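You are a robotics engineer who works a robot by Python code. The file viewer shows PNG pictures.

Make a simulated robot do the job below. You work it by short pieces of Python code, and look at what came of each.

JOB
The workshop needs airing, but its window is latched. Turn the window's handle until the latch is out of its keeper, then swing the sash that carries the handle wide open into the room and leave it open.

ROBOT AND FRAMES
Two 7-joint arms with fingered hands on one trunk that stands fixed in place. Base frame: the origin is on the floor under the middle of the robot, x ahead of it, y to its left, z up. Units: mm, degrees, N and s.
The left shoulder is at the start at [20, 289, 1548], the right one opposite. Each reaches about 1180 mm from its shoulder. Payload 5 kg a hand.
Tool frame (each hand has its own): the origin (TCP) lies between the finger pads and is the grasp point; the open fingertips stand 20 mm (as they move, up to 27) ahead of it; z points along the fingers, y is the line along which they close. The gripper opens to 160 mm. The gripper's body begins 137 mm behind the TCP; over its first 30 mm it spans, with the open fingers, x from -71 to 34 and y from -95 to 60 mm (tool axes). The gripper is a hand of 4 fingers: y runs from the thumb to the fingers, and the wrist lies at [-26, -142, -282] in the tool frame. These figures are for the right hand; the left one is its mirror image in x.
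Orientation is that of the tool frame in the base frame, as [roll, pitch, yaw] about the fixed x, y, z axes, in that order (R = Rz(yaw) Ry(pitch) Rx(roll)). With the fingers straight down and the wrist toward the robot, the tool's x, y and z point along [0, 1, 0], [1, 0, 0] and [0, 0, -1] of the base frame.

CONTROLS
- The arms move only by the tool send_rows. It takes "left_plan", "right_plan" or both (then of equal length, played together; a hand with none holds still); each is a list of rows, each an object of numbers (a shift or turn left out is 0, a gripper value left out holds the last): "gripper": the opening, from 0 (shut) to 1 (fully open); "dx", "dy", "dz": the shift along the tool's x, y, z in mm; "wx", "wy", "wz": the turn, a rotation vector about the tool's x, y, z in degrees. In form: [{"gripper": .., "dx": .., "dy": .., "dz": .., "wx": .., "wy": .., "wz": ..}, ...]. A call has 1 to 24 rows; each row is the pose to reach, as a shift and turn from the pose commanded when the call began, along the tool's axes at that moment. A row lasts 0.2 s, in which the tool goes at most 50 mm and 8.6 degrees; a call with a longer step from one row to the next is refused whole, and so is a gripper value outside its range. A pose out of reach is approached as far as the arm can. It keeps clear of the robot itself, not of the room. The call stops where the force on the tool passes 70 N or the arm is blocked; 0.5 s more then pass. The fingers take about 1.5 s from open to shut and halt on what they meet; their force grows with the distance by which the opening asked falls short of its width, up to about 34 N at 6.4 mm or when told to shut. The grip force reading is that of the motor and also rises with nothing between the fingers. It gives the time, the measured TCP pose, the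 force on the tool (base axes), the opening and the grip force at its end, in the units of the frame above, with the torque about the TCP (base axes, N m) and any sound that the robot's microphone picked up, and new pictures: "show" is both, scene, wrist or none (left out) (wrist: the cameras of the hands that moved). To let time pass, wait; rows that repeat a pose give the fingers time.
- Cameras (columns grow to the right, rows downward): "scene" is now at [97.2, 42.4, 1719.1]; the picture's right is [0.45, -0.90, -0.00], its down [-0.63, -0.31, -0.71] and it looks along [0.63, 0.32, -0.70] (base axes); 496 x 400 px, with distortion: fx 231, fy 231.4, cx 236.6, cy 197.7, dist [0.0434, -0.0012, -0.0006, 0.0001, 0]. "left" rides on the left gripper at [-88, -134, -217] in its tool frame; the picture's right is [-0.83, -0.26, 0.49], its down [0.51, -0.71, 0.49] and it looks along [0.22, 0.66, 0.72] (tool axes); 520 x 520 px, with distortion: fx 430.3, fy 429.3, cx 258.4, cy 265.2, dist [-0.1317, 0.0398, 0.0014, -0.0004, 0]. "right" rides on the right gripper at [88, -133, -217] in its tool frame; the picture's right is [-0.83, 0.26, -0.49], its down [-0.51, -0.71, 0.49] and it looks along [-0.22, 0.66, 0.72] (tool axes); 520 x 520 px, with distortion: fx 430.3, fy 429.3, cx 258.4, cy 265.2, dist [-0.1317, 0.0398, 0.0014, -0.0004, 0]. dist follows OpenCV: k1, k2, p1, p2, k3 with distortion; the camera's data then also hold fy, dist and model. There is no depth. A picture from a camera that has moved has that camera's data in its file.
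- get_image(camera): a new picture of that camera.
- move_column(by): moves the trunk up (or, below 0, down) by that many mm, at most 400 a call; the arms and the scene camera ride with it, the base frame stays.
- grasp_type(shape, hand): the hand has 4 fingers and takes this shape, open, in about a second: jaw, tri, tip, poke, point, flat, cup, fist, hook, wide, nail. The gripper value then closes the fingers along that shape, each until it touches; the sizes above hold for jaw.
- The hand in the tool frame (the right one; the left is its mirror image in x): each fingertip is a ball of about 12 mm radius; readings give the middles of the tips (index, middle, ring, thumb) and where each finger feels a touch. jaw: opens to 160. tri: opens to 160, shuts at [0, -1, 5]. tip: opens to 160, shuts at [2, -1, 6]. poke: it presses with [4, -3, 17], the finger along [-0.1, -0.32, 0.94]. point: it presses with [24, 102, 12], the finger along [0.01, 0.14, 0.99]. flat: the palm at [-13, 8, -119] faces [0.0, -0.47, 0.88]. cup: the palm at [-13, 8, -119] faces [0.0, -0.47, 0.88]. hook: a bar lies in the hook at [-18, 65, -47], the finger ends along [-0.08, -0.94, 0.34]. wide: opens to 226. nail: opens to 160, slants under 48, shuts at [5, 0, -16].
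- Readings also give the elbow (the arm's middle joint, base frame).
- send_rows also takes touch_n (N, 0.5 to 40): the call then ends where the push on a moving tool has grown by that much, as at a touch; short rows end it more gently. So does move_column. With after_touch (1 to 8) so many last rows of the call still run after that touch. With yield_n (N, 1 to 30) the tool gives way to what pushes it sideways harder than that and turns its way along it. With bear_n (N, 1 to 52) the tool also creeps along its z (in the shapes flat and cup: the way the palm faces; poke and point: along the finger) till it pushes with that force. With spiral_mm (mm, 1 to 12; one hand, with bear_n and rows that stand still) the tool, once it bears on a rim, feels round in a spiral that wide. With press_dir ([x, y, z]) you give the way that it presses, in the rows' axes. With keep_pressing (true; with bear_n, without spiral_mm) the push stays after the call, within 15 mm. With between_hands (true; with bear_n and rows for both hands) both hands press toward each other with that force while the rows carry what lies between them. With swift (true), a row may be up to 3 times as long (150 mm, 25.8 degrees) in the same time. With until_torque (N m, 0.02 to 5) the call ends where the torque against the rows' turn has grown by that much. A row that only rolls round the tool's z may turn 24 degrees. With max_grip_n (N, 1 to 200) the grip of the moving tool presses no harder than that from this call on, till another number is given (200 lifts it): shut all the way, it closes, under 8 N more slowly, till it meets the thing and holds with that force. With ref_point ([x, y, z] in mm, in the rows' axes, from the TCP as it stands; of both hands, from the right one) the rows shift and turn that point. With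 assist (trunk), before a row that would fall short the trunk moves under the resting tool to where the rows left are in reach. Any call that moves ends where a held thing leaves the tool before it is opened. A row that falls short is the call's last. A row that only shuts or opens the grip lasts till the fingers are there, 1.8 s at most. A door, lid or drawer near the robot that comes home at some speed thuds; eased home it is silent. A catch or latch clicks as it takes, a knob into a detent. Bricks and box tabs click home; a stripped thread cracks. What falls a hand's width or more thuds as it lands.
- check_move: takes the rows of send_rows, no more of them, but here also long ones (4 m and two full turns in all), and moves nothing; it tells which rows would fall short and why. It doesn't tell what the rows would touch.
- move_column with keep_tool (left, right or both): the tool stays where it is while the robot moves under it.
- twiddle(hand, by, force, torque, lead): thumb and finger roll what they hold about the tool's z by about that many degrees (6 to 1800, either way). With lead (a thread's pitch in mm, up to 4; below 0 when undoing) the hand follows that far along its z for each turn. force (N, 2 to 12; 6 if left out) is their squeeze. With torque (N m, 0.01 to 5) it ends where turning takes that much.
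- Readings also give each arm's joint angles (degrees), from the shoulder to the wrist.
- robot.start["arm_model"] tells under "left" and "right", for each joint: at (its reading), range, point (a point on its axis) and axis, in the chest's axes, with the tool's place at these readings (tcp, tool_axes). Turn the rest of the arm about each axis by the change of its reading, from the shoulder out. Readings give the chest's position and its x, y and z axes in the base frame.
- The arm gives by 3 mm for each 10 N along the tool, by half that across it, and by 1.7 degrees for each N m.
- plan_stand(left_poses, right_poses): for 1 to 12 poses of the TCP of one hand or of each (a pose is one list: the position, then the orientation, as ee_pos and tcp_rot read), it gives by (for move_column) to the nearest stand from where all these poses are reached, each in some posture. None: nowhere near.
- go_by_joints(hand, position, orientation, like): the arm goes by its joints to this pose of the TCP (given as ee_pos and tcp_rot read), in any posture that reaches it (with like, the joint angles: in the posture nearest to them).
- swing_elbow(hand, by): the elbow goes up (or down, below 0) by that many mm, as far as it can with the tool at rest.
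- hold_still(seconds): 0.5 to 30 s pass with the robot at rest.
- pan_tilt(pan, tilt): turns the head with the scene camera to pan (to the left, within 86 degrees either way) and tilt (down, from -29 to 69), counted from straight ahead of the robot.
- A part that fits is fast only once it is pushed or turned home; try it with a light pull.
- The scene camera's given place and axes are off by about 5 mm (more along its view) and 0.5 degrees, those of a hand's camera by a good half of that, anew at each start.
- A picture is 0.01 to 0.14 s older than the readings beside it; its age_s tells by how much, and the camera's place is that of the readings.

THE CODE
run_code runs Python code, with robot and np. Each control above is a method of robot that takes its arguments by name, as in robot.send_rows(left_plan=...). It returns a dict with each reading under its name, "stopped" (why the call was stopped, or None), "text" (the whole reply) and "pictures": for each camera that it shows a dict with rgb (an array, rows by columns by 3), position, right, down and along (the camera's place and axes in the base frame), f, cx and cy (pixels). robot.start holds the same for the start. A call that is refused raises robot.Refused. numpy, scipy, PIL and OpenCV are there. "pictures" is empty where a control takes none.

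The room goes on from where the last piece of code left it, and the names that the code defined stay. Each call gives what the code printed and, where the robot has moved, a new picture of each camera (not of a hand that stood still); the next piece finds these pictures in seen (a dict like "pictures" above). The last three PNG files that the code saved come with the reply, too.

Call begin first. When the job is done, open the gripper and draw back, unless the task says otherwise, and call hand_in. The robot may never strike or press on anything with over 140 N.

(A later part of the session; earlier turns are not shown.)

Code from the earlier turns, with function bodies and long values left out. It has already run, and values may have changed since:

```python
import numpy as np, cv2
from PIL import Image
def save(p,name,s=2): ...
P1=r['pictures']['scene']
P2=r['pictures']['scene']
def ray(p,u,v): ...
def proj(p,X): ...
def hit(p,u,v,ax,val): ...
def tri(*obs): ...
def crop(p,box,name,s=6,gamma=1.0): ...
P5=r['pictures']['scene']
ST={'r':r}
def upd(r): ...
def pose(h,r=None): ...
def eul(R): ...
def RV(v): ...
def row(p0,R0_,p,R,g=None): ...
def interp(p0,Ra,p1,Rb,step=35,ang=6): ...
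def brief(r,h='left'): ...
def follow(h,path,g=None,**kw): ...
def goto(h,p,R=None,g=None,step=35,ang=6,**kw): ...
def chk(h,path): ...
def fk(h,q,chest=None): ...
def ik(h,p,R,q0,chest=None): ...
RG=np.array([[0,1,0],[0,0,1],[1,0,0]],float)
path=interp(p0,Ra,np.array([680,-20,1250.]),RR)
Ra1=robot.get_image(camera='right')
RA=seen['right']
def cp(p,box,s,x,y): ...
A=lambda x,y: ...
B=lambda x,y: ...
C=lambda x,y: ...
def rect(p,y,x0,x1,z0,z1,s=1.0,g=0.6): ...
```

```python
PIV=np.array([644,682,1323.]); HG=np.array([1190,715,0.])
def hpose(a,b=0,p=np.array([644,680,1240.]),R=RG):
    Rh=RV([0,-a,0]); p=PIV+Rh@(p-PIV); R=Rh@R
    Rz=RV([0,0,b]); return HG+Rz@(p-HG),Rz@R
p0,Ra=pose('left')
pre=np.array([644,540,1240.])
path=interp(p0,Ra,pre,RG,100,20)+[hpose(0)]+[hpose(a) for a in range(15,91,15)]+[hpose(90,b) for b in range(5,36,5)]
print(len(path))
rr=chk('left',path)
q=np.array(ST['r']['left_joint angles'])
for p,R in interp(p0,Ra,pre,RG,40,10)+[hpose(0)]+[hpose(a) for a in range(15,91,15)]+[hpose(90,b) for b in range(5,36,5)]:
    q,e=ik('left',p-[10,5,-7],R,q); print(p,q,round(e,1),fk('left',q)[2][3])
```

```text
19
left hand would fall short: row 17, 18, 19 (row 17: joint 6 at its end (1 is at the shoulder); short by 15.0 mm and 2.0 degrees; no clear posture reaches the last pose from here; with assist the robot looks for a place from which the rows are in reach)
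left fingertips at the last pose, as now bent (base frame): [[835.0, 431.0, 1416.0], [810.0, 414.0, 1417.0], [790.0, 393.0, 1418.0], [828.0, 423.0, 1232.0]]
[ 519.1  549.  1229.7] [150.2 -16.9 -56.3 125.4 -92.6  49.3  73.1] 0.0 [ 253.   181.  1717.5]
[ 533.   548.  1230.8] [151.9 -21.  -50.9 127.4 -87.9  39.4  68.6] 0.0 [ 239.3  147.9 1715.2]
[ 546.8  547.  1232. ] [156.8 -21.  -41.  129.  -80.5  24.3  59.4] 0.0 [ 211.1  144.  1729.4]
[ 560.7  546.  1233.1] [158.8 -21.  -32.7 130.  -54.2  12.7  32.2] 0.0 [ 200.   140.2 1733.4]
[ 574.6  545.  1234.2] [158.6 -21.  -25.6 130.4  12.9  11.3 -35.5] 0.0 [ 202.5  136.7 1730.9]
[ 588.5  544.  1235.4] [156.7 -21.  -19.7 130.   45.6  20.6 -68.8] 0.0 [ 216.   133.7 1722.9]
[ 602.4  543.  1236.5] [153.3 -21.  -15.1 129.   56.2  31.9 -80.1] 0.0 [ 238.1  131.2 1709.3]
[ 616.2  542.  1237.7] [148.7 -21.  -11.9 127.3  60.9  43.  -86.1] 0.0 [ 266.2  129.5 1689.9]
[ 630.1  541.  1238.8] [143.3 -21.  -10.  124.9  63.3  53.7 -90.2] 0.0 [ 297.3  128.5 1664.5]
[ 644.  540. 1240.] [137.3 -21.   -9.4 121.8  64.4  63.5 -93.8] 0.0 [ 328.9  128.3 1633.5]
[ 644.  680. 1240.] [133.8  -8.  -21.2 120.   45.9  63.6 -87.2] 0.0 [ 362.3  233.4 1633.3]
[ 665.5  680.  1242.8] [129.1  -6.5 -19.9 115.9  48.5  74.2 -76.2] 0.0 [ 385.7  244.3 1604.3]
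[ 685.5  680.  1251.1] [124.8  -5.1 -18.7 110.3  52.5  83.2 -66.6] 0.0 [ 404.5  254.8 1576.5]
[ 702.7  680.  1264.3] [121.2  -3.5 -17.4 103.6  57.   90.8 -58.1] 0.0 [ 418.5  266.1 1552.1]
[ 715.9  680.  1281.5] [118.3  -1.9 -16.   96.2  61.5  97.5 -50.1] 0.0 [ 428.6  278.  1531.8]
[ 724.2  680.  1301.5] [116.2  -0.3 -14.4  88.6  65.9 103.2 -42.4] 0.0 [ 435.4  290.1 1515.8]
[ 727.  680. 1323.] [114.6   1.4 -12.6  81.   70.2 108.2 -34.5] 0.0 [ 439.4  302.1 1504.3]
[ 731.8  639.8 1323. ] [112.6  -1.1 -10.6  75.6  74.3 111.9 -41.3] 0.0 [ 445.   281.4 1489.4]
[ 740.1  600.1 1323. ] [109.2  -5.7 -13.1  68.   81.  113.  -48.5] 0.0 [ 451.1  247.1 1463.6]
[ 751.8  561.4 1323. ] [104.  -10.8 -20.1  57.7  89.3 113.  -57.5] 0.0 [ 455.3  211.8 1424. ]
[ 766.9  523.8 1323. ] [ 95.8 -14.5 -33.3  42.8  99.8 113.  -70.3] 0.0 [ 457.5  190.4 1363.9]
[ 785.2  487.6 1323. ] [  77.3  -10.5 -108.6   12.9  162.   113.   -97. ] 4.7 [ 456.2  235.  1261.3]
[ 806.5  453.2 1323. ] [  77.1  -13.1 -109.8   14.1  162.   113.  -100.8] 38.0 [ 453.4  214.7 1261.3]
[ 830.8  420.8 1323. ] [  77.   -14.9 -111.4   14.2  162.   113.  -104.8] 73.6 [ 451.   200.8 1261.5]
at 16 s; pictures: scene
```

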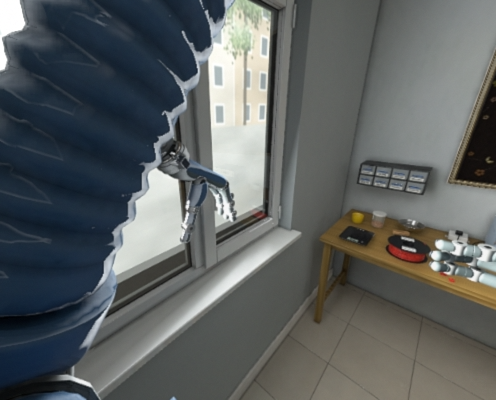

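```python
r=goto('left',pre,RG,g=0.6,step=25,ang=5)
```

```text
stopped: None | pos [642.4, 540.9, 1241.9] rot [-154.5, -89.9, 64.6] F [0.0, 0.7, -0.1] T [-0.02, -0.01, -0.05] w 96.3 gf 0.0 
  q [137.6, -19.2, -8.3, 122.2, 63.6, 65.6, -94.0] elbow [329.4, 148.8, 1639.6] chest [10.5, -0.9, 1347.3]
   ["left joints allow a turn about the tool's z of: [50.0, -300.0]"]
at 22 s; pictures: scene, left
```

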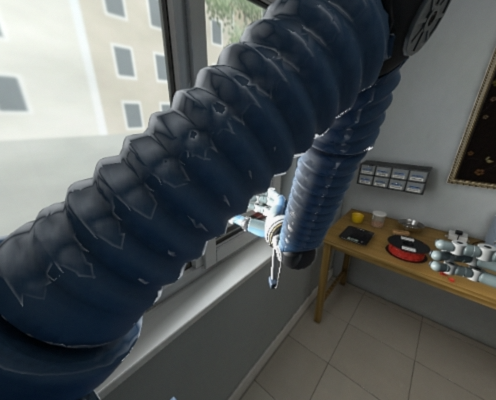

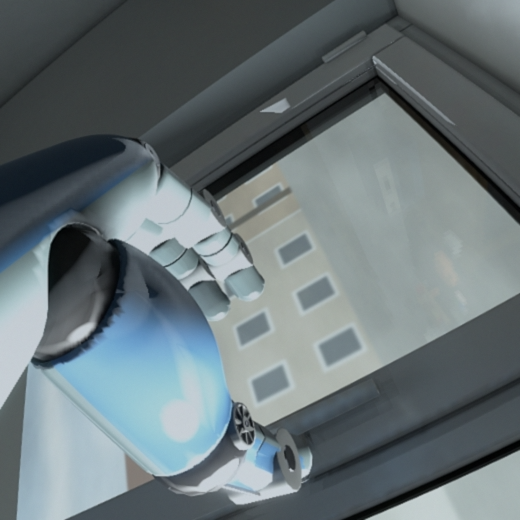

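```python
LB=seen['left']; RB=robot.get_image(camera='right')['pictures']['right']
def mark(p,pts,box,name,s=5,g=0.6):
    a=(255*(p['rgb']/255.)**g).astype(np.uint8)
    im=np.array(Image.fromarray(a).crop(box).resize(((box[2]-box[0])*s,(box[3]-box[1])*s),Image.BICUBIC))
    for u,v in proj(p,pts): cv2.circle(im,(int((u+.5-box[0])*s),int((v+.5-box[1])*s)),3,(255,0,0),-1)
    Image.fromarray(im).save(name)
pts=[[634,674,1201],[656,674,1201],[634,674,1323],[656,674,1323],[634,690,1201]]
mark(LB,pts,(240,340,440,500),'a.png')
mark(LB,[[1190,715,900],[1190,715,1000]],(280,0,460,140),'b.png')
save(RB,'c.png')
```

```text
at 22 s; pictures: a.png, b.png, c.png
```

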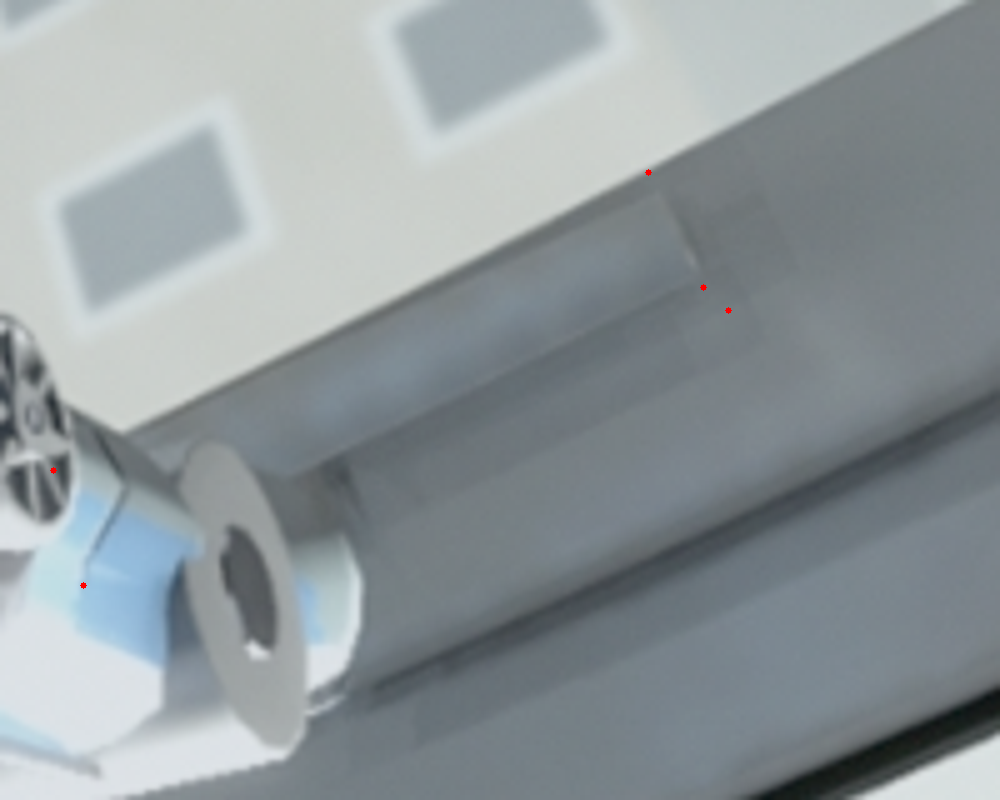

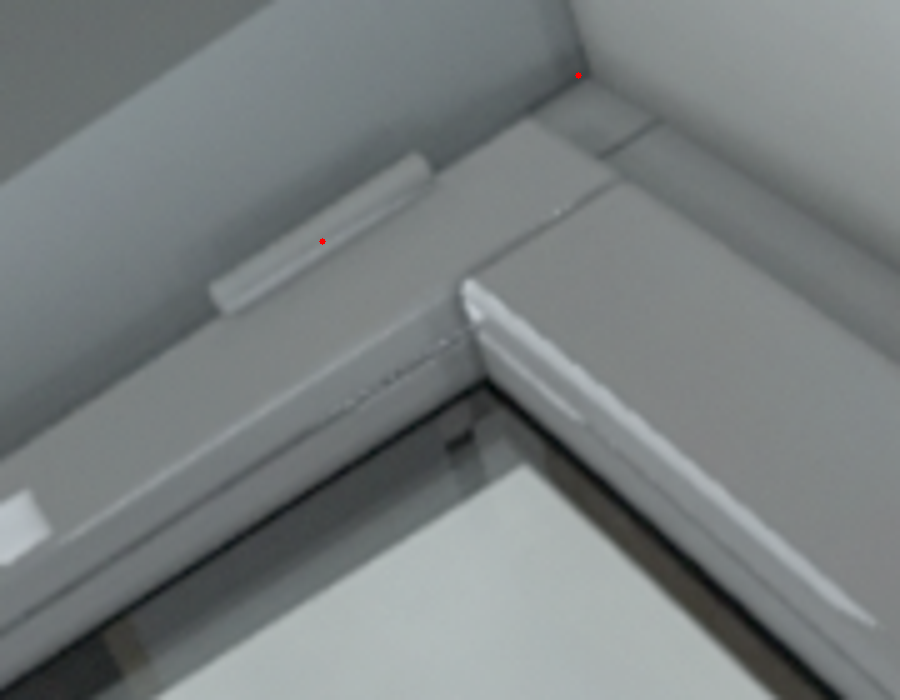

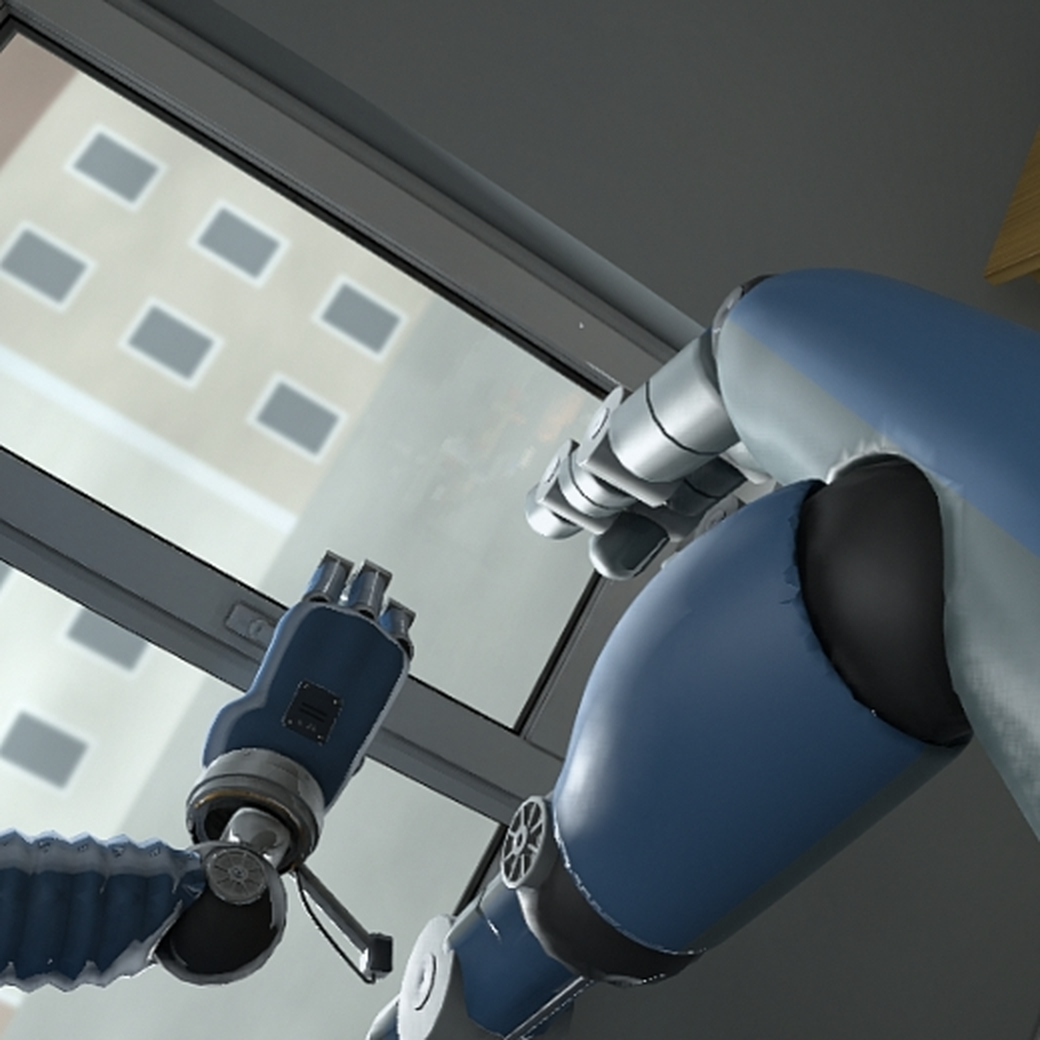

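```python
print('hinge',tri(cp(LB,(280,0),5,425,162),(P1,240+692/6-.5,170+553/6-.5)), tri(cp(LB,(280,0),5,218,300),(P1,240+700/6-.5,170+478/6-.5)))
r=goto('left',[644,630,1240],RG,g=0.45,step=20)
r=goto('left',[644,681,1240],RG,step=6,touch_n=6)
print(r['left_fingertips'])
```

```text
hinge (array([1214.1,  726.3,  951.1]), [1.3015355229088545, 1.3015355229089234]) (array([1203.9,  724. , 1037.3]), [3.512511739387125, 3.5125117393873055])
stopped: None | pos [644.5, 628.3, 1241.2] rot [132.0, -89.9, 138.1] F [-0.1, -0.6, 0.1] T [-0.03, 0.01, 0.03] w 72.1 gf 0.0 
  q [136.7, -5.9, -12.1, 121.4, 50.7, 70.1, -93.9] elbow [350.7, 252.8, 1649.0] chest [10.9, 0.8, 1347.9]
   ["left joints allow a turn about the tool's z of: [50.0, -300.0]"]
stopped: None | pos [643.8, 680.9, 1239.0] rot [178.9, -89.8, 91.2] F [-0.9, 0.2, -0.1] T [-0.03, -0.01, 0.01] w 72.1 gf 0.2 
  q [135.8, -1.6, -16.7, 120.1, 44.3, 69.1, -92.0] elbow [355.7, 287.5, 1646.8] chest [11.1, 0.6, 1347.4]
   ["left joints allow a turn about the tool's z of: [40.0, -300.0]"]
[[-10.2, 48.7, 6.3], [19.2, 47.3, 6.3], [48.4, 49.1, -0.5], [0.2, -50.0, 4.0]]
at 26 s; pictures: scene, left
```

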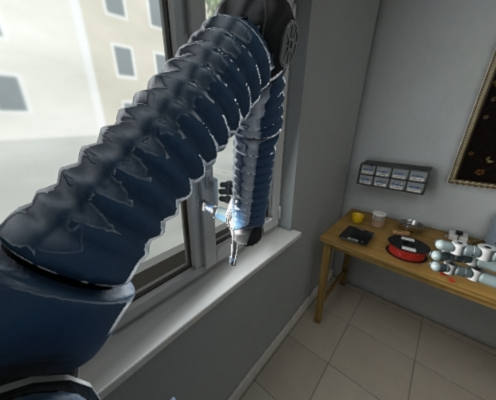

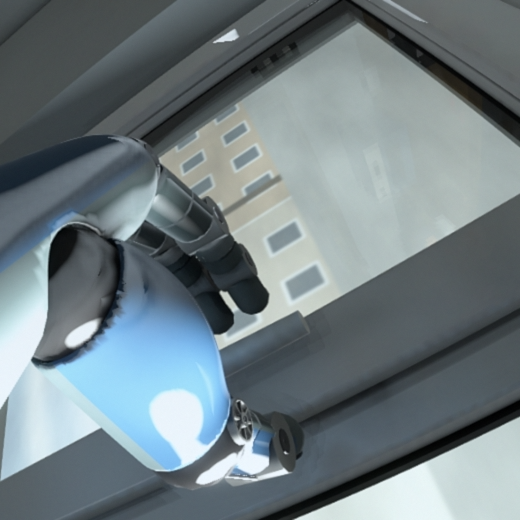

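```python
LC=seen['left']
mark(LC,[[635,674,1202],[653,674,1202],[635,690,1202],[635,674,1240],[653,674,1240]],(200,270,360,430),'a.png',6)
```

```text
at 26 s; pictures: a.png
```

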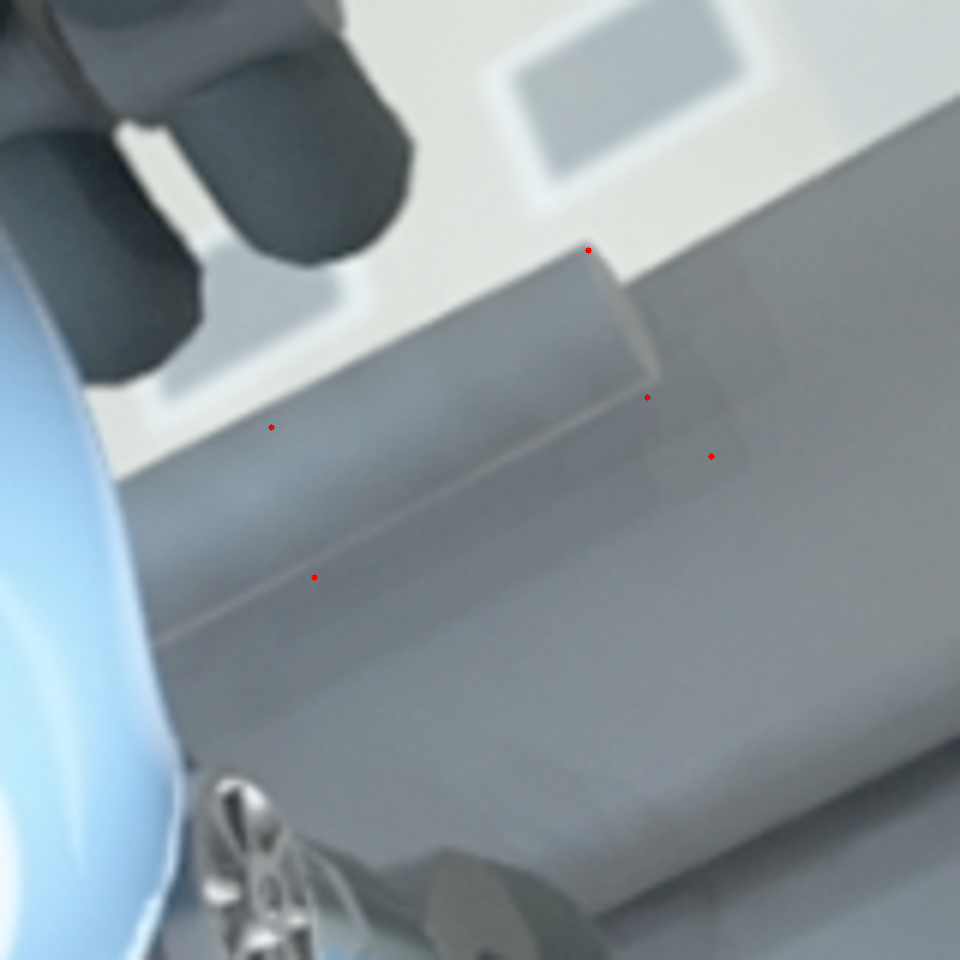

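```python
print(tri(cp(LC,(200,270),6,622,312),cp(LB,(240,340),5,680,235)))
print(tri(cp(LC,(200,270),6,622,312),cp(LB,(240,340),5,680,235),A(708,570)))
print(tri(cp(LC,(200,270),6,622,312),cp(LB,(240,340),5,680,235),A(708,570),B(352,725),C(340,632)))
```

```text
(array([ 642.1,  669.8, 1200.2]), [0.015346671331802272, 0.01534667133175521])
(array([ 643. ,  671. , 1200.1]), [0.37648085550864646, 0.4748117604002825, 0.8059960157862867])
(array([ 646.2,  679.3, 1201.8]), [1.6998168931391362, 0.542329463300768, 4.6797090514097635, 2.348793716939209, 3.6022866695640268])
at 26 s; pictures: none, as the robot has not moved
```

```python
r=goto('left',[643.5,678,1240],RG,step=6)
r=upd(robot.send_rows(left_plan=[{'gripper':0.25},{'gripper':0.0},{},{},{}])); brief(r); print(r['left_fingertips']); print(r['text'])
```

```text
stopped: None | pos [643.8, 678.2, 1240.6] rot [6.4, -89.6, -96.9] F [-1.3, -0.3, 1.1] T [0.01, 0.0, 0.0] w 72.1 gf 0.1 
  q [135.6, -2.0, -16.8, 120.5, 43.9, 69.8, -91.6] elbow [354.2, 282.7, 1644.5] chest [11.1, 0.3, 1347.4]
   ["left joints allow a turn about the tool's z of: [40.0, -300.0]"]
stopped: None | pos [642.1, 683.3, 1240.4] rot [-8.9, -89.5, -81.4] F [-2.0, 7.1, 0.4] T [-0.14, 0.08, 0.03] w 4.4 gf 34.1 
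  q [135.7, -1.8, -17.0, 120.4, 43.8, 69.5, -91.8] elbow [360.0, 287.5, 1643.6] chest [10.8, 2.7, 1347.7]
   ['left_mean force: [0.05, 1.05, 0.18]', 'left_touch: [[-11.2, 8.8, -8.6], [19.3, 5.6, -4.9], [48.1, 7.8, -7.2], [-0.7, -5.2, -9.0]]', 'right_mean force: [0.0, 0.02, 0.05]', "left joints allow a turn about the tool's z of: [40.0, -300.0]"]
[[-11.0, 11.1, 6.0], [18.5, 9.6, 3.6], [47.6, 15.0, -0.4], [-1.1, -10.8, 2.3]]
clock: 30.1
left_ee_pos: [642.1, 683.3, 1240.4]
left_tcp_rot: [-8.9, -89.5, -81.4]
left_contact_force: [-2.0, 7.1, 0.4]
left_mean force: [0.05, 1.05, 0.18]
left_wrist_torque: [-0.14, 0.08, 0.03]
left_gripper_width: 4.4
left_finger_force: 34.1
left_shape: jaw
left_fingertips: [[-11.0, 11.1, 6.0], [18.5, 9.6, 3.6], [47.6, 15.0, -0.4], [-1.1, -10.8, 2.3]]
left_touch: [[-11.2, 8.8, -8.6], [19.3, 5.6, -4.9], [48.1, 7.8, -7.2], [-0.7, -5.2, -9.0]]
left_joint angles: [135.7, -1.8, -17.0, 120.4, 43.8, 69.5, -91.8]
left_elbow: [360.0, 287.5, 1643.6]
right_ee_pos: [678.3, -20.3, 1252.1]
right_tcp_rot: [-97.1, -89.9, 36.8]
right_contact_force: [0.4, -0.2, -0.1]
right_mean force: [0.0, 0.02, 0.05]
right_wrist_torque: [0.03, -0.02, 0.01]
right_gripper_width: 159.7
right_finger_force: 0.1
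right_shape: jaw
right_fingertips: [[10.5, 91.4, 4.6], [-18.8, 91.6, 5.6], [-48.6, 92.2, 0.3], [0.1, -93.2, 3.5]]
right_joint angles: [59.9, 40.9, 121.6, 86.0, 148.6, 46.2, -168.6]
right_elbow: [338.3, -557.3, 1185.5]
left joints allow a turn about the tool's z of: [40.0, -300.0]
trunk travel left (down, up): [-350.0, 340.0]
chest position: [10.8, 2.7, 1347.7]
chest axes: [[1.0, 0.0005, -0.0078], [-0.0005, 1.0, -0.0009], [0.0078, 0.0009, 1.0]]
head pan, tilt: [41.9, 20.0]
at 30 s; pictures: scene, left
```

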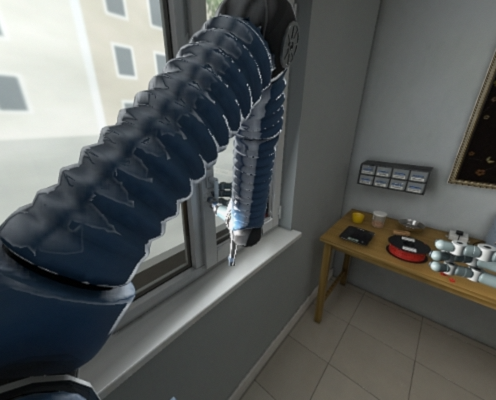

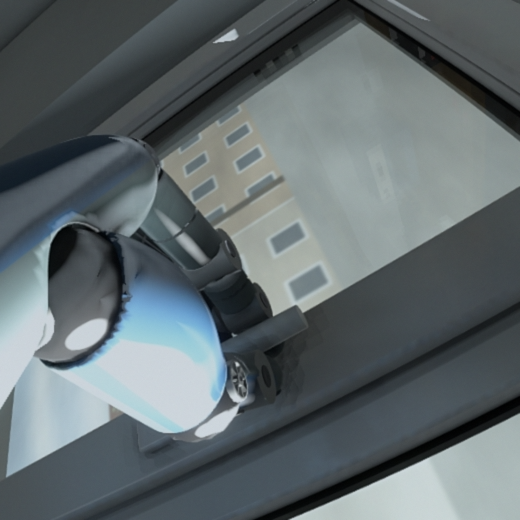

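```python
def piv_t(r):
    p,R=pose('left',r); F=np.array(r['left_contact_force']); T=np.array(r['left_wrist_torque'])
    return T+np.cross((p-PIV)/1000,F)
r=upd(robot.send_rows(left_plan=[{'dz':2},{'dz':2},{'dz':2}])); brief(r)
r=upd(robot.send_rows(left_plan=[{'wz':-a} for a in [2,4,6,8,10,10,10]],ref_point=[83,0,0],touch_n=25)); brief(r); print('T pivot',piv_t(r)*10,'/10')
```

```text
stopped: None | pos [641.8, 683.2, 1240.8] rot [3.5, -89.5, -93.9] F [-3.4, 5.9, 0.3] T [-0.1, 0.02, 0.02] w 3.7 gf 34.5 
  q [135.7, -1.6, -17.2, 120.4, 43.5, 69.5, -91.7] elbow [357.8, 282.2, 1647.1] chest [10.8, 2.5, 1347.7]
   ['left_mean force: [-2.14, 5.52, 0.23]', 'left_touch: [[-11.5, 8.1, -7.6], [18.5, 7.4, -5.9], [48.3, 7.3, -8.1], [-1.2, -5.6, -9.3]]', 'right_mean force: [0.01, 0.0, 0.38]', "left joints allow a turn about the tool's z of: [40.0, -300.0]"]
stopped: stopped in row 7 (left hand): the force on the tool changed by as much as was asked; the commanded pose now lies on the row's line, as far along as the tool got | pos [644.6, 687.2, 1239.0] rot [93.1, -81.4, 176.6] F [-11.8, 3.1, 1.7] T [-0.04, 0.14, -0.21] w 2.4 gf 33.2 
  q [133.6, 0.2, -16.5, 119.5, 43.1, 75.9, -84.1] elbow [364.6, 299.3, 1634.1] chest [9.2, 0.3, 1345.6]
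   ['left_mean force: [-27.64, 5.24, 1.33]', 'left_touch: [[-8.9, 1.9, -6.1], [17.7, 3.1, -6.7], [51.5, 11.8, -3.2], [-1.7, -6.7, -9.6]]', 'right_mean force: [0.38, 0.03, -0.08]', "left joints allow a turn about the tool's z of: [50.0, -290.0]", "stopped in row 7 (left hand): the force on the tool changed by as much as was asked; the commanded pose now lies on the row's line, as far along as the tool got"]
T pivot [ 2.3 11.3 -1.5] /10
at 33 s; pictures: scene, left
```

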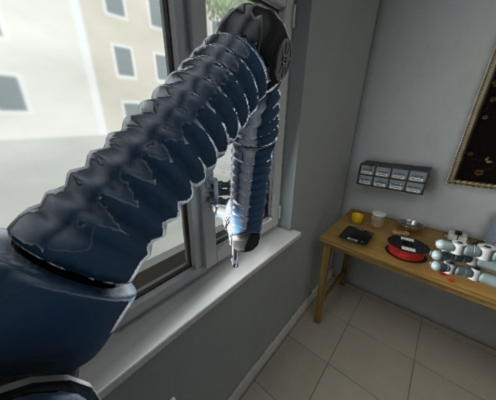

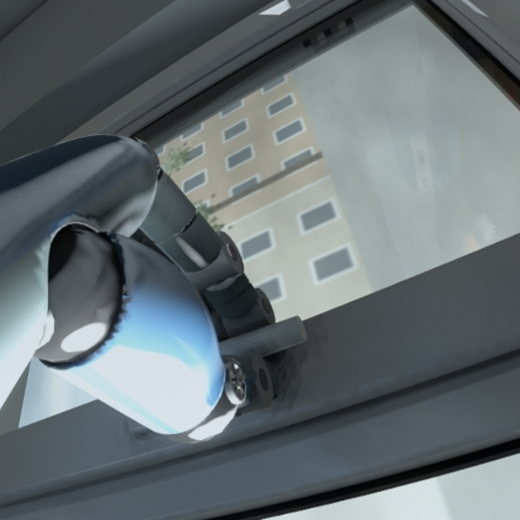

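```python
r=goto('left',[642.5,684,1240],RG,step=3,ang=2)
r=upd(robot.send_rows(left_plan=[{},{},{}])); brief(r)
r=upd(robot.send_rows(left_plan=[{'wz':a} for a in [2,4,6,8,10,10,10]],ref_point=[83,0,0],touch_n=25)); brief(r); print('T pivot',piv_t(r)*10,'/10')
```

```text
stopped: None | pos [644.4, 688.6, 1239.5] rot [58.5, -89.1, -148.3] F [-4.6, 6.2, -0.1] T [0.03, -0.22, -0.09] w 1.1 gf 34.1 
  q [135.1, -1.5, -17.2, 119.6, 44.2, 69.9, -91.5] elbow [360.8, 286.4, 1638.8] chest [10.6, 1.2, 1346.1]
   ['left_touch: [[-9.6, 6.0, -7.4], -, [48.6, 7.2, -10.6], [-0.1, -5.1, -8.7]]', "left joints allow a turn about the tool's z of: [40.0, -300.0]"]
stopped: None | pos [644.3, 688.1, 1239.2] rot [63.9, -89.1, -153.7] F [-4.8, 7.7, -0.4] T [-0.04, -0.2, -0.06] w 0.0 gf 33.9 
  q [135.1, -1.5, -17.2, 119.7, 44.2, 69.9, -91.4] elbow [360.8, 286.4, 1638.8] chest [10.6, 1.0, 1346.1]
   ['left_mean force: [-5.58, 7.88, -0.28]', 'left_touch: [[-9.1, 6.6, -7.7], -, [47.5, 6.7, -10.4], [0.1, -5.4, -9.0]]', 'right_mean force: [0.1, 0.17, -0.03]', "left joints allow a turn about the tool's z of: [40.0, -300.0]"]
stopped: None | pos [638.6, 687.7, 1240.9] rot [-87.6, -81.3, -1.9] F [18.6, 13.2, -0.2] T [-0.14, -0.45, 0.22] w 0.0 gf 34.0 
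  q [138.4, -3.0, -18.1, 120.8, 45.4, 61.8, -100.0] elbow [341.9, 278.5, 1661.1] chest [14.5, 3.2, 1346.3]
   ['left_mean force: [18.71, 13.52, 0.3]', 'left_touch: [[-12.5, 17.7, -16.0], [14.4, 3.5, -4.8], [47.6, 3.7, -10.8], [-1.0, -1.7, -9.9]]', 'right_mean force: [0.18, 0.23, 0.46]', "left joints allow a turn about the tool's z of: [40.0, -310.0]"]
T pivot [  9.4 -19.8   0.4] /10
at 37 s; pictures: scene, left
```

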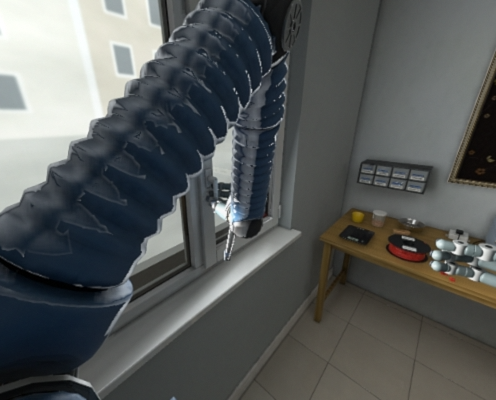

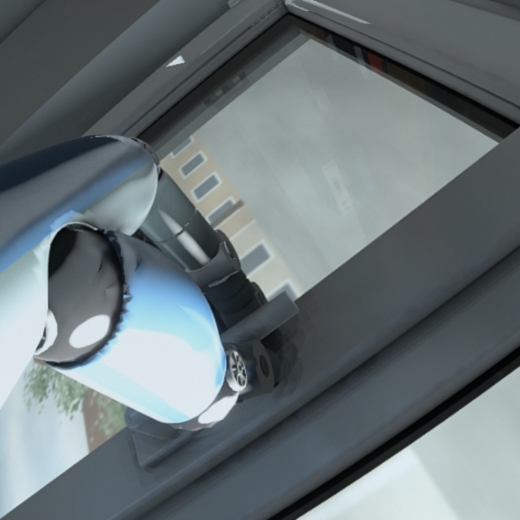

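```python
LD=seen['left']
def RVIEW(p,y=671): return rect(p,y,590,710,1160,1380,3.5)
r=goto('left',[643,686,1240],RG,step=3,ang=2)
r=upd(robot.send_rows(left_plan=[{},{},{}],show='wrist')); brief(r)
LE=r['pictures']['left']
Image.fromarray(np.hstack([RVIEW(LC),RVIEW(LD),RVIEW(LE)])).save('a.png')
```

```text
stopped: None | pos [638.7, 688.1, 1241.1] rot [-90.5, -89.4, 0.6] F [12.2, 13.8, 0.5] T [-0.01, -0.02, 0.16] w 0.0 gf 33.6 
  q [136.8, -1.5, -17.3, 121.2, 43.4, 68.9, -92.3] elbow [349.8, 289.2, 1652.2] chest [13.3, 3.1, 1345.3]
   ['left_touch: [[-15.2, 14.9, -15.2], [16.1, 8.4, -6.2], [49.6, 9.7, -2.2], [-2.4, -0.5, -10.2]]', "left joints allow a turn about the tool's z of: [40.0, -300.0]"]
stopped: None | pos [638.8, 688.1, 1241.1] rot [-81.7, -89.4, -8.3] F [10.7, 13.6, 0.5] T [-0.06, -0.03, 0.18] w 0.0 gf 33.6 
  q [136.7, -1.5, -17.3, 121.2, 43.5, 68.9, -92.3] elbow [352.1, 287.0, 1650.2] chest [13.1, 2.9, 1345.3]
   ['left_mean force: [11.75, 13.13, 0.16]', 'left_touch: [[-15.3, 15.6, -16.0], [15.4, 7.1, -5.7], [50.1, 9.9, -2.9], [-1.9, -1.4, -10.0]]', 'right_mean force: [0.23, -0.19, -0.16]', "left joints allow a turn about the tool's z of: [40.0, -300.0]"]
at 39 s; pictures: scene, left, a.png
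```

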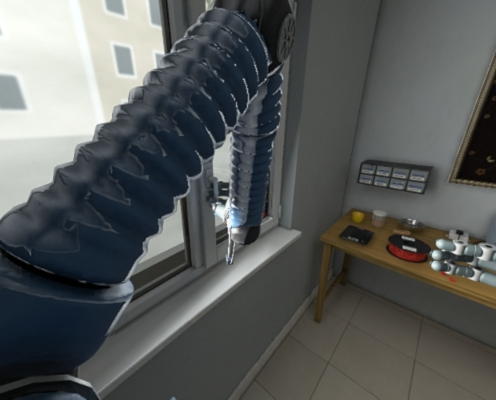

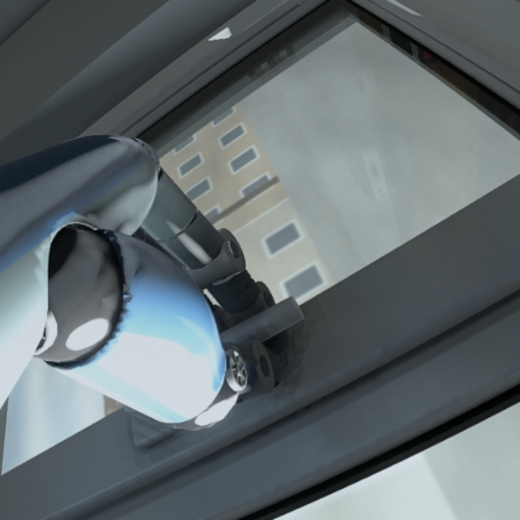

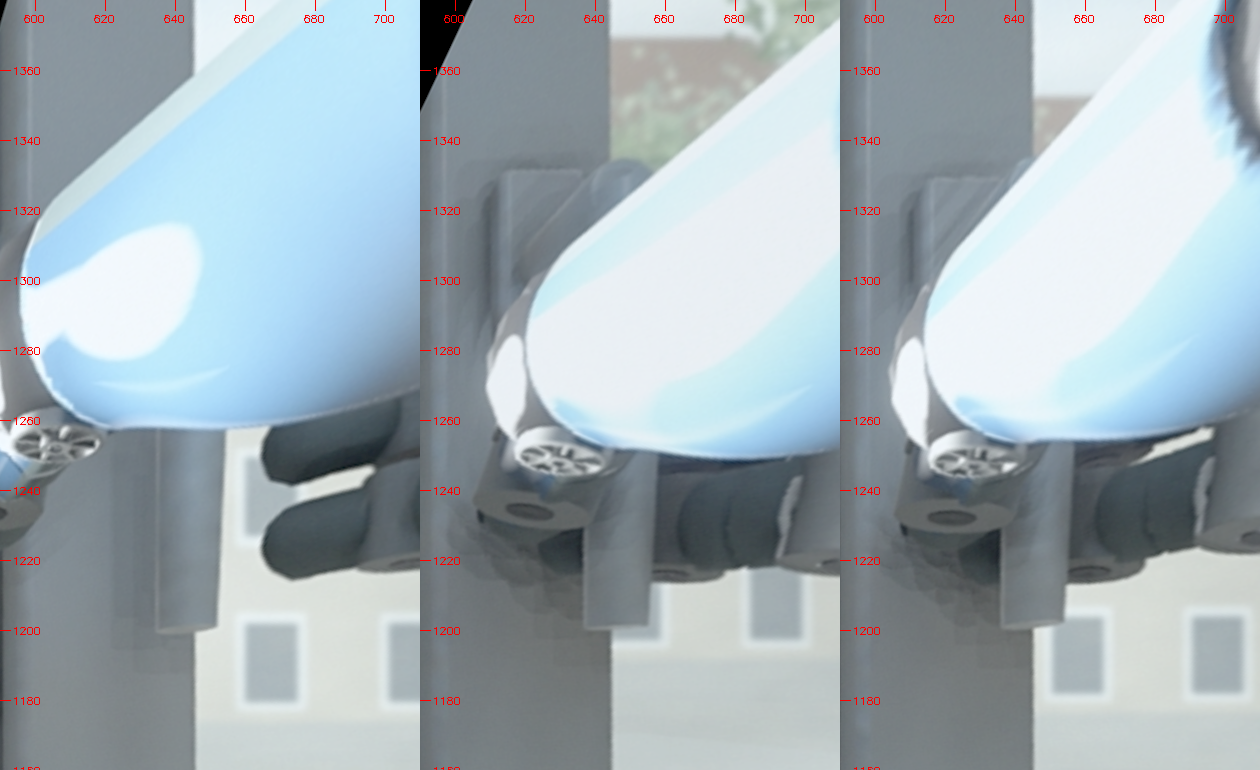

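```python
r=upd(robot.send_rows(left_plan=[{'gripper':0.2},{'gripper':0.5},{}])); brief(r)
r=goto('left',[655,620,1240],RG,step=12,g=0.6)
r=goto('left',[665,620,1380],RG,step=25,g=1.0)
LF=robot.get_image(camera='left')['pictures']['left']
RC=robot.get_image(camera='right')['pictures']['right']
Image.fromarray(np.hstack([rect(LF,700,560,730,1160,1400,3.5),rect(RC,700,560,730,1160,1400,3.5)])).save('a.png')
```

```text
stopped: None | pos [638.8, 687.6, 1242.7] rot [-84.5, -89.1, -5.5] F [0.8, -0.8, 0.3] T [0.03, 0.04, 0.01] w 78.4 gf 0.1 
  q [136.4, -1.3, -17.5, 120.7, 43.4, 68.5, -92.4] elbow [352.2, 290.0, 1648.6] chest [10.7, -0.5, 1345.5]
   ['left_mean force: [0.26, 0.13, -0.19]', 'right_mean force: [0.06, 0.06, -0.01]', "left joints allow a turn about the tool's z of: [40.0, -300.0]"]
stopped: None | pos [651.5, 613.0, 1237.9] rot [-33.1, -89.8, -56.9] F [0.2, -0.1, -0.7] T [0.03, -0.01, 0.0] w 92.8 gf 0.2 
  q [136.3, -7.1, -10.8, 120.5, 52.8, 70.0, -95.2] elbow [350.4, 239.1, 1647.6] chest [10.6, -0.2, 1346.6]
   ["left joints allow a turn about the tool's z of: [50.0, -300.0]"]
stopped: None | pos [665.1, 620.8, 1379.8] rot [101.0, -89.7, 168.6] F [0.1, -0.5, -0.5] T [0.01, -0.05, 0.06] w 158.9 gf 0.1 
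  q [151.9, -8.2, -12.8, 119.1, 54.4, 58.1, -107.9] elbow [258.7, 232.1, 1721.9] chest [10.2, -0.2, 1346.9]
   ["left joints allow a turn about the tool's z of: [30.0, -320.0]"]
at 47 s; pictures: scene, left, a.png
```

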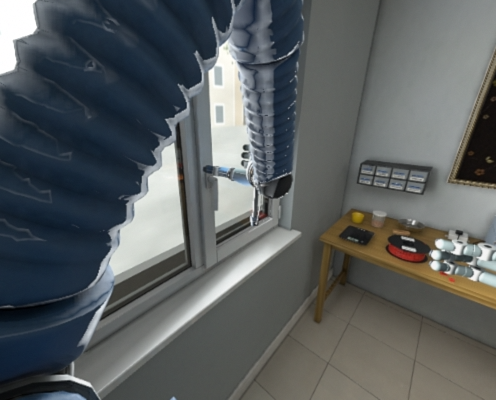

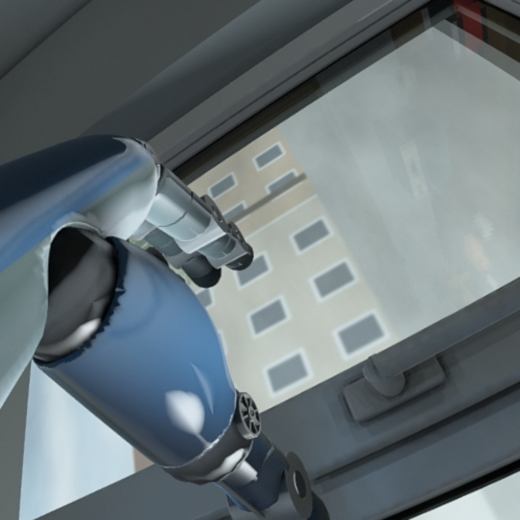

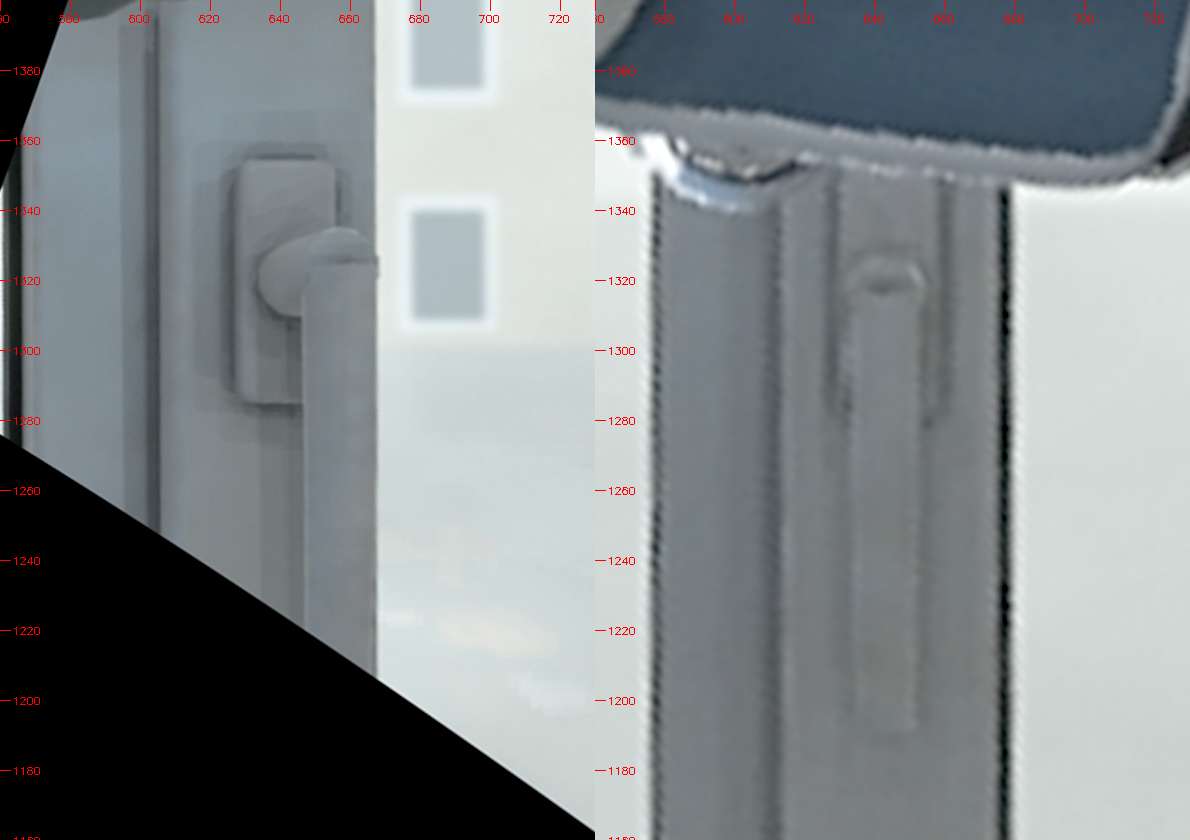

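```python
PIV=np.array([643.5,672,1321.])
r=goto('left',[644,615,1222],RG,step=25,g=0.45)
r=goto('left',[644,650,1222],RG,step=10)
r=goto('left',[643.5,680,1222],RG,step=6,touch_n=8)
r=upd(robot.send_rows(left_plan=[{'gripper':0.25},{'gripper':0.0},{},{},{}])); brief(r); print(r['left_fingertips'])
```

```text
stopped: None | pos [642.2, 615.0, 1223.4] rot [-88.8, -89.8, -1.3] F [1.0, 0.1, -0.3] T [-0.04, 0.0, 0.02] w 68.5 gf 0.1 
  q [135.1, -7.0, -10.8, 121.6, 52.3, 71.4, -93.3] elbow [358.0, 237.8, 1635.5] chest [10.8, -0.0, 1346.1]
   ["left joints allow a turn about the tool's z of: [50.0, -300.0]"]
stopped: None | pos [644.6, 650.0, 1221.0] rot [-116.6, -89.6, 26.7] F [0.2, 0.2, 0.0] T [-0.01, 0.01, -0.01] w 71.4 gf 0.0 
  q [134.2, -4.4, -14.1, 120.5, 48.3, 70.2, -91.9] elbow [364.1, 263.8, 1633.8] chest [10.6, 0.1, 1346.1]
   ["left joints allow a turn about the tool's z of: [50.0, -300.0]"]
stopped: None | pos [642.8, 681.0, 1222.6] rot [16.5, -89.9, -106.3] F [-0.5, 0.5, -1.1] T [0.0, -0.01, -0.02] w 71.4 gf 0.0 
  q [133.6, -1.7, -16.6, 119.7, 44.7, 70.4, -90.9] elbow [367.2, 287.4, 1631.9] chest [10.8, 1.2, 1346.0]
   ["left joints allow a turn about the tool's z of: [50.0, -300.0]"]
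stopped: None | pos [642.4, 683.7, 1222.7] rot [53.7, -89.7, -143.3] F [-2.1, 6.9, 1.3] T [-0.09, 0.02, 0.02] w 3.0 gf 33.7 
  q [133.5, -1.6, -16.7, 119.5, 44.8, 70.5, -90.7] elbow [367.9, 287.5, 1629.3] chest [10.2, 1.3, 1345.4]
   ['left_mean force: [0.03, 1.36, 0.23]', 'left_touch: [[-11.9, 9.7, -7.9], [19.5, 6.3, -6.3], [49.7, 7.9, -8.1], [-0.8, -5.1, -8.7]]', 'right_mean force: [-0.06, 0.03, 0.03]', "left joints allow a turn about the tool's z of: [50.0, -300.0]"]
[[-10.9, 11.8, 6.0], [18.8, 8.9, 5.6], [49.2, 15.4, -1.4], [0.6, -10.8, 3.2]]
at 56 s; pictures: scene, left
```

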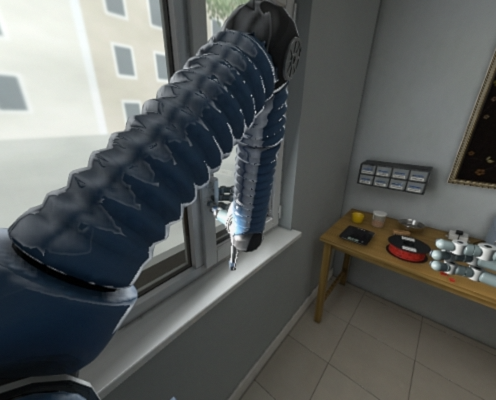

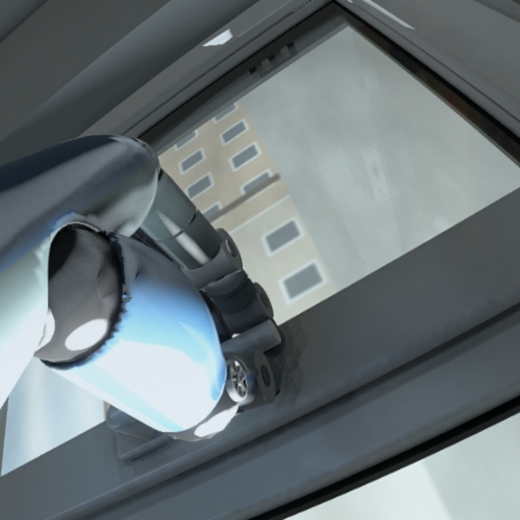

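```python
import re
def meanF(r):
    return np.array(r.get('left_mean force',r['left_contact_force']))
def line(r):
    p,R=pose('left',r); F=meanF(r); T=np.array(r['left_wrist_torque']); 
    ang=np.degrees(np.arctan2(p[0]-PIV[0],PIV[2]-p[2])); hang=np.degrees(np.arctan2(R[2,1],R[0,1]))
    tp=T+np.cross((p-PIV)/1000,F)
    print(f"p {p} posang {ang:.1f} handang {hang:.1f} F {F} Tpiv_y {tp[1]:.2f} w {r['left_gripper_width']} tips_y {[t[1] for t in r['left_fingertips']]} {r['stopped'] or ''}", [l for l in r['text'].split('\n') if 'sound' in l or 'click' in l or 'heard' in l])
r=upd(robot.send_rows(left_plan=[{'dz':4},{'dz':4},{'dz':4}])); line(r)
for i in range(6):
    r=upd(robot.send_rows(left_plan=[{'dy':4,'wz':-0.7}]*4)); line(r)
    if np.linalg.norm(meanF(r))>34 or r['stopped']: break
```

```text
p [ 641.4  686.2 1222.2] posang -1.2 handang 0.4 F [-2.4  5.3  0.8] Tpiv_y 0.23 w 2.4 tips_y [9.8, 7.4, 13.8, -9.5]  []
p [ 642.6  687.5 1220.2] posang -0.5 handang 0.7 F [-9.6  4.9  0. ] Tpiv_y 0.94 w 2.2 tips_y [9.3, 6.1, 13.4, -10.3]  []
p [ 643.   687.6 1222.1] posang -0.3 handang 1.4 F [-17.4   4.3   0.2] Tpiv_y 1.69 w 2.0 tips_y [7.6, 4.8, 13.4, -10.6]  []
p [ 644.4  688.6 1222.4] posang 0.5 handang 2.0 F [-25.3   3.1   0.9] Tpiv_y 2.48 w 1.7 tips_y [7.1, 4.8, 12.1, -10.8]  []
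p [ 647.4  688.2 1220.8] posang 2.2 handang 2.7 F [-29.9   3.    0.7] Tpiv_y 2.95 w 1.7 tips_y [6.5, 3.5, 12.1, -10.8]  []
p [ 650.1  688.9 1221.4] posang 3.8 handang 3.7 F [-30.2   3.1   1.7] Tpiv_y 2.95 w 1.7 tips_y [6.5, 3.5, 12.1, -10.8]  []
p [ 656.7  688.3 1222.3] posang 7.6 handang 4.3 F [-31.3   3.8   1.8] Tpiv_y 2.96 w 1.7 tips_y [6.5, 3.5, 12.1, -13.0]  []
at 63 s; pictures: scene, left
```

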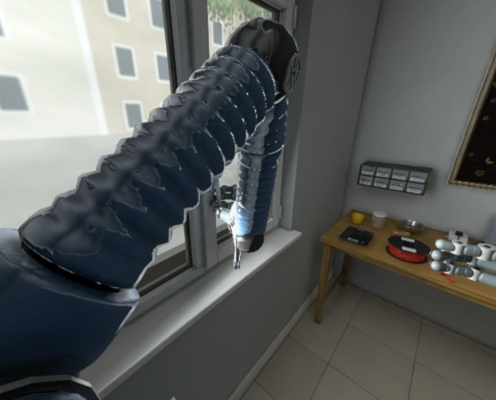

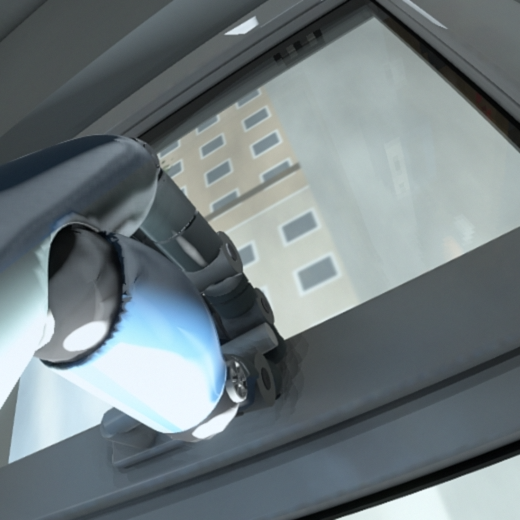

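```python
def turn(deg,extra=0):
    r=ST['r']; p,R=pose('left'); F=R.T@meanF(r)
    ref=R.T@(PIV-p); ref[2]=0; ref[1]+=F[1]*0.38
    n=int(np.ceil(abs(deg)/2.5)); dx=float(np.clip(F[0]*0.25,-3,3)); dz=float(np.clip((F[2]-2)*0.2,-2,2))
    rows=[{'wz':-deg*i/n,'dx':dx*i/n,'dz':dz*i/n} for i in range(1,n+1)]
    rows+= [rows[-1]]*3
    r=upd(robot.send_rows(left_plan=rows,ref_point=[float(a) for a in ref])); line(r); return r
for i in range(4):
    r=turn(9)
    if np.linalg.norm(meanF(r))>42 or r['stopped']: break
brief(r)
```

```text
p [ 669.8  688.1 1224.5] posang 15.2 handang 13.1 F [-30.5   2.6  -4.4] Tpiv_y 2.98 w 1.7 tips_y [4.9, 3.5, 12.1, -13.0]  []
p [ 685.4  689.1 1230. ] posang 24.7 handang 22.2 F [-28.5   1.2 -10.7] Tpiv_y 2.96 w 1.7 tips_y [4.9, 3.5, 12.1, -12.9]  []
p [ 698.8  688.9 1238.5] posang 33.8 handang 30.9 F [-27.1   1.9 -14.1] Tpiv_y 2.92 w 1.7 tips_y [4.9, 3.5, 12.1, -12.9]  []
p [ 711.1  689.3 1247. ] posang 42.4 handang 39.9 F [-23.5   2.2 -19.4] Tpiv_y 2.99 w 1.7 tips_y [4.9, 3.5, 12.1, -12.9]  []
stopped: None | pos [711.1, 689.3, 1247.0] rot [90.0, -50.1, -179.6] F [-22.7, 2.4, -21.6] T [0.31, -0.06, -0.32] w 1.7 gf 33.8 
  q [121.7, 2.1, -13.1, 102.5, 51.2, 93.0, -65.4] elbow [417.7, 316.3, 1551.2] chest [10.0, 3.0, 1345.6]
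   ['left_mean force: [-23.46, 2.25, -19.45]', 'left_touch: [-, -, -, [-0.5, -8.4, -10.8]]', 'right_mean force: [-0.17, 0.1, -0.06]', "left joints allow a turn about the tool's z of: [80.0, -270.0]"]
at 69 s; pictures: scene, left
```

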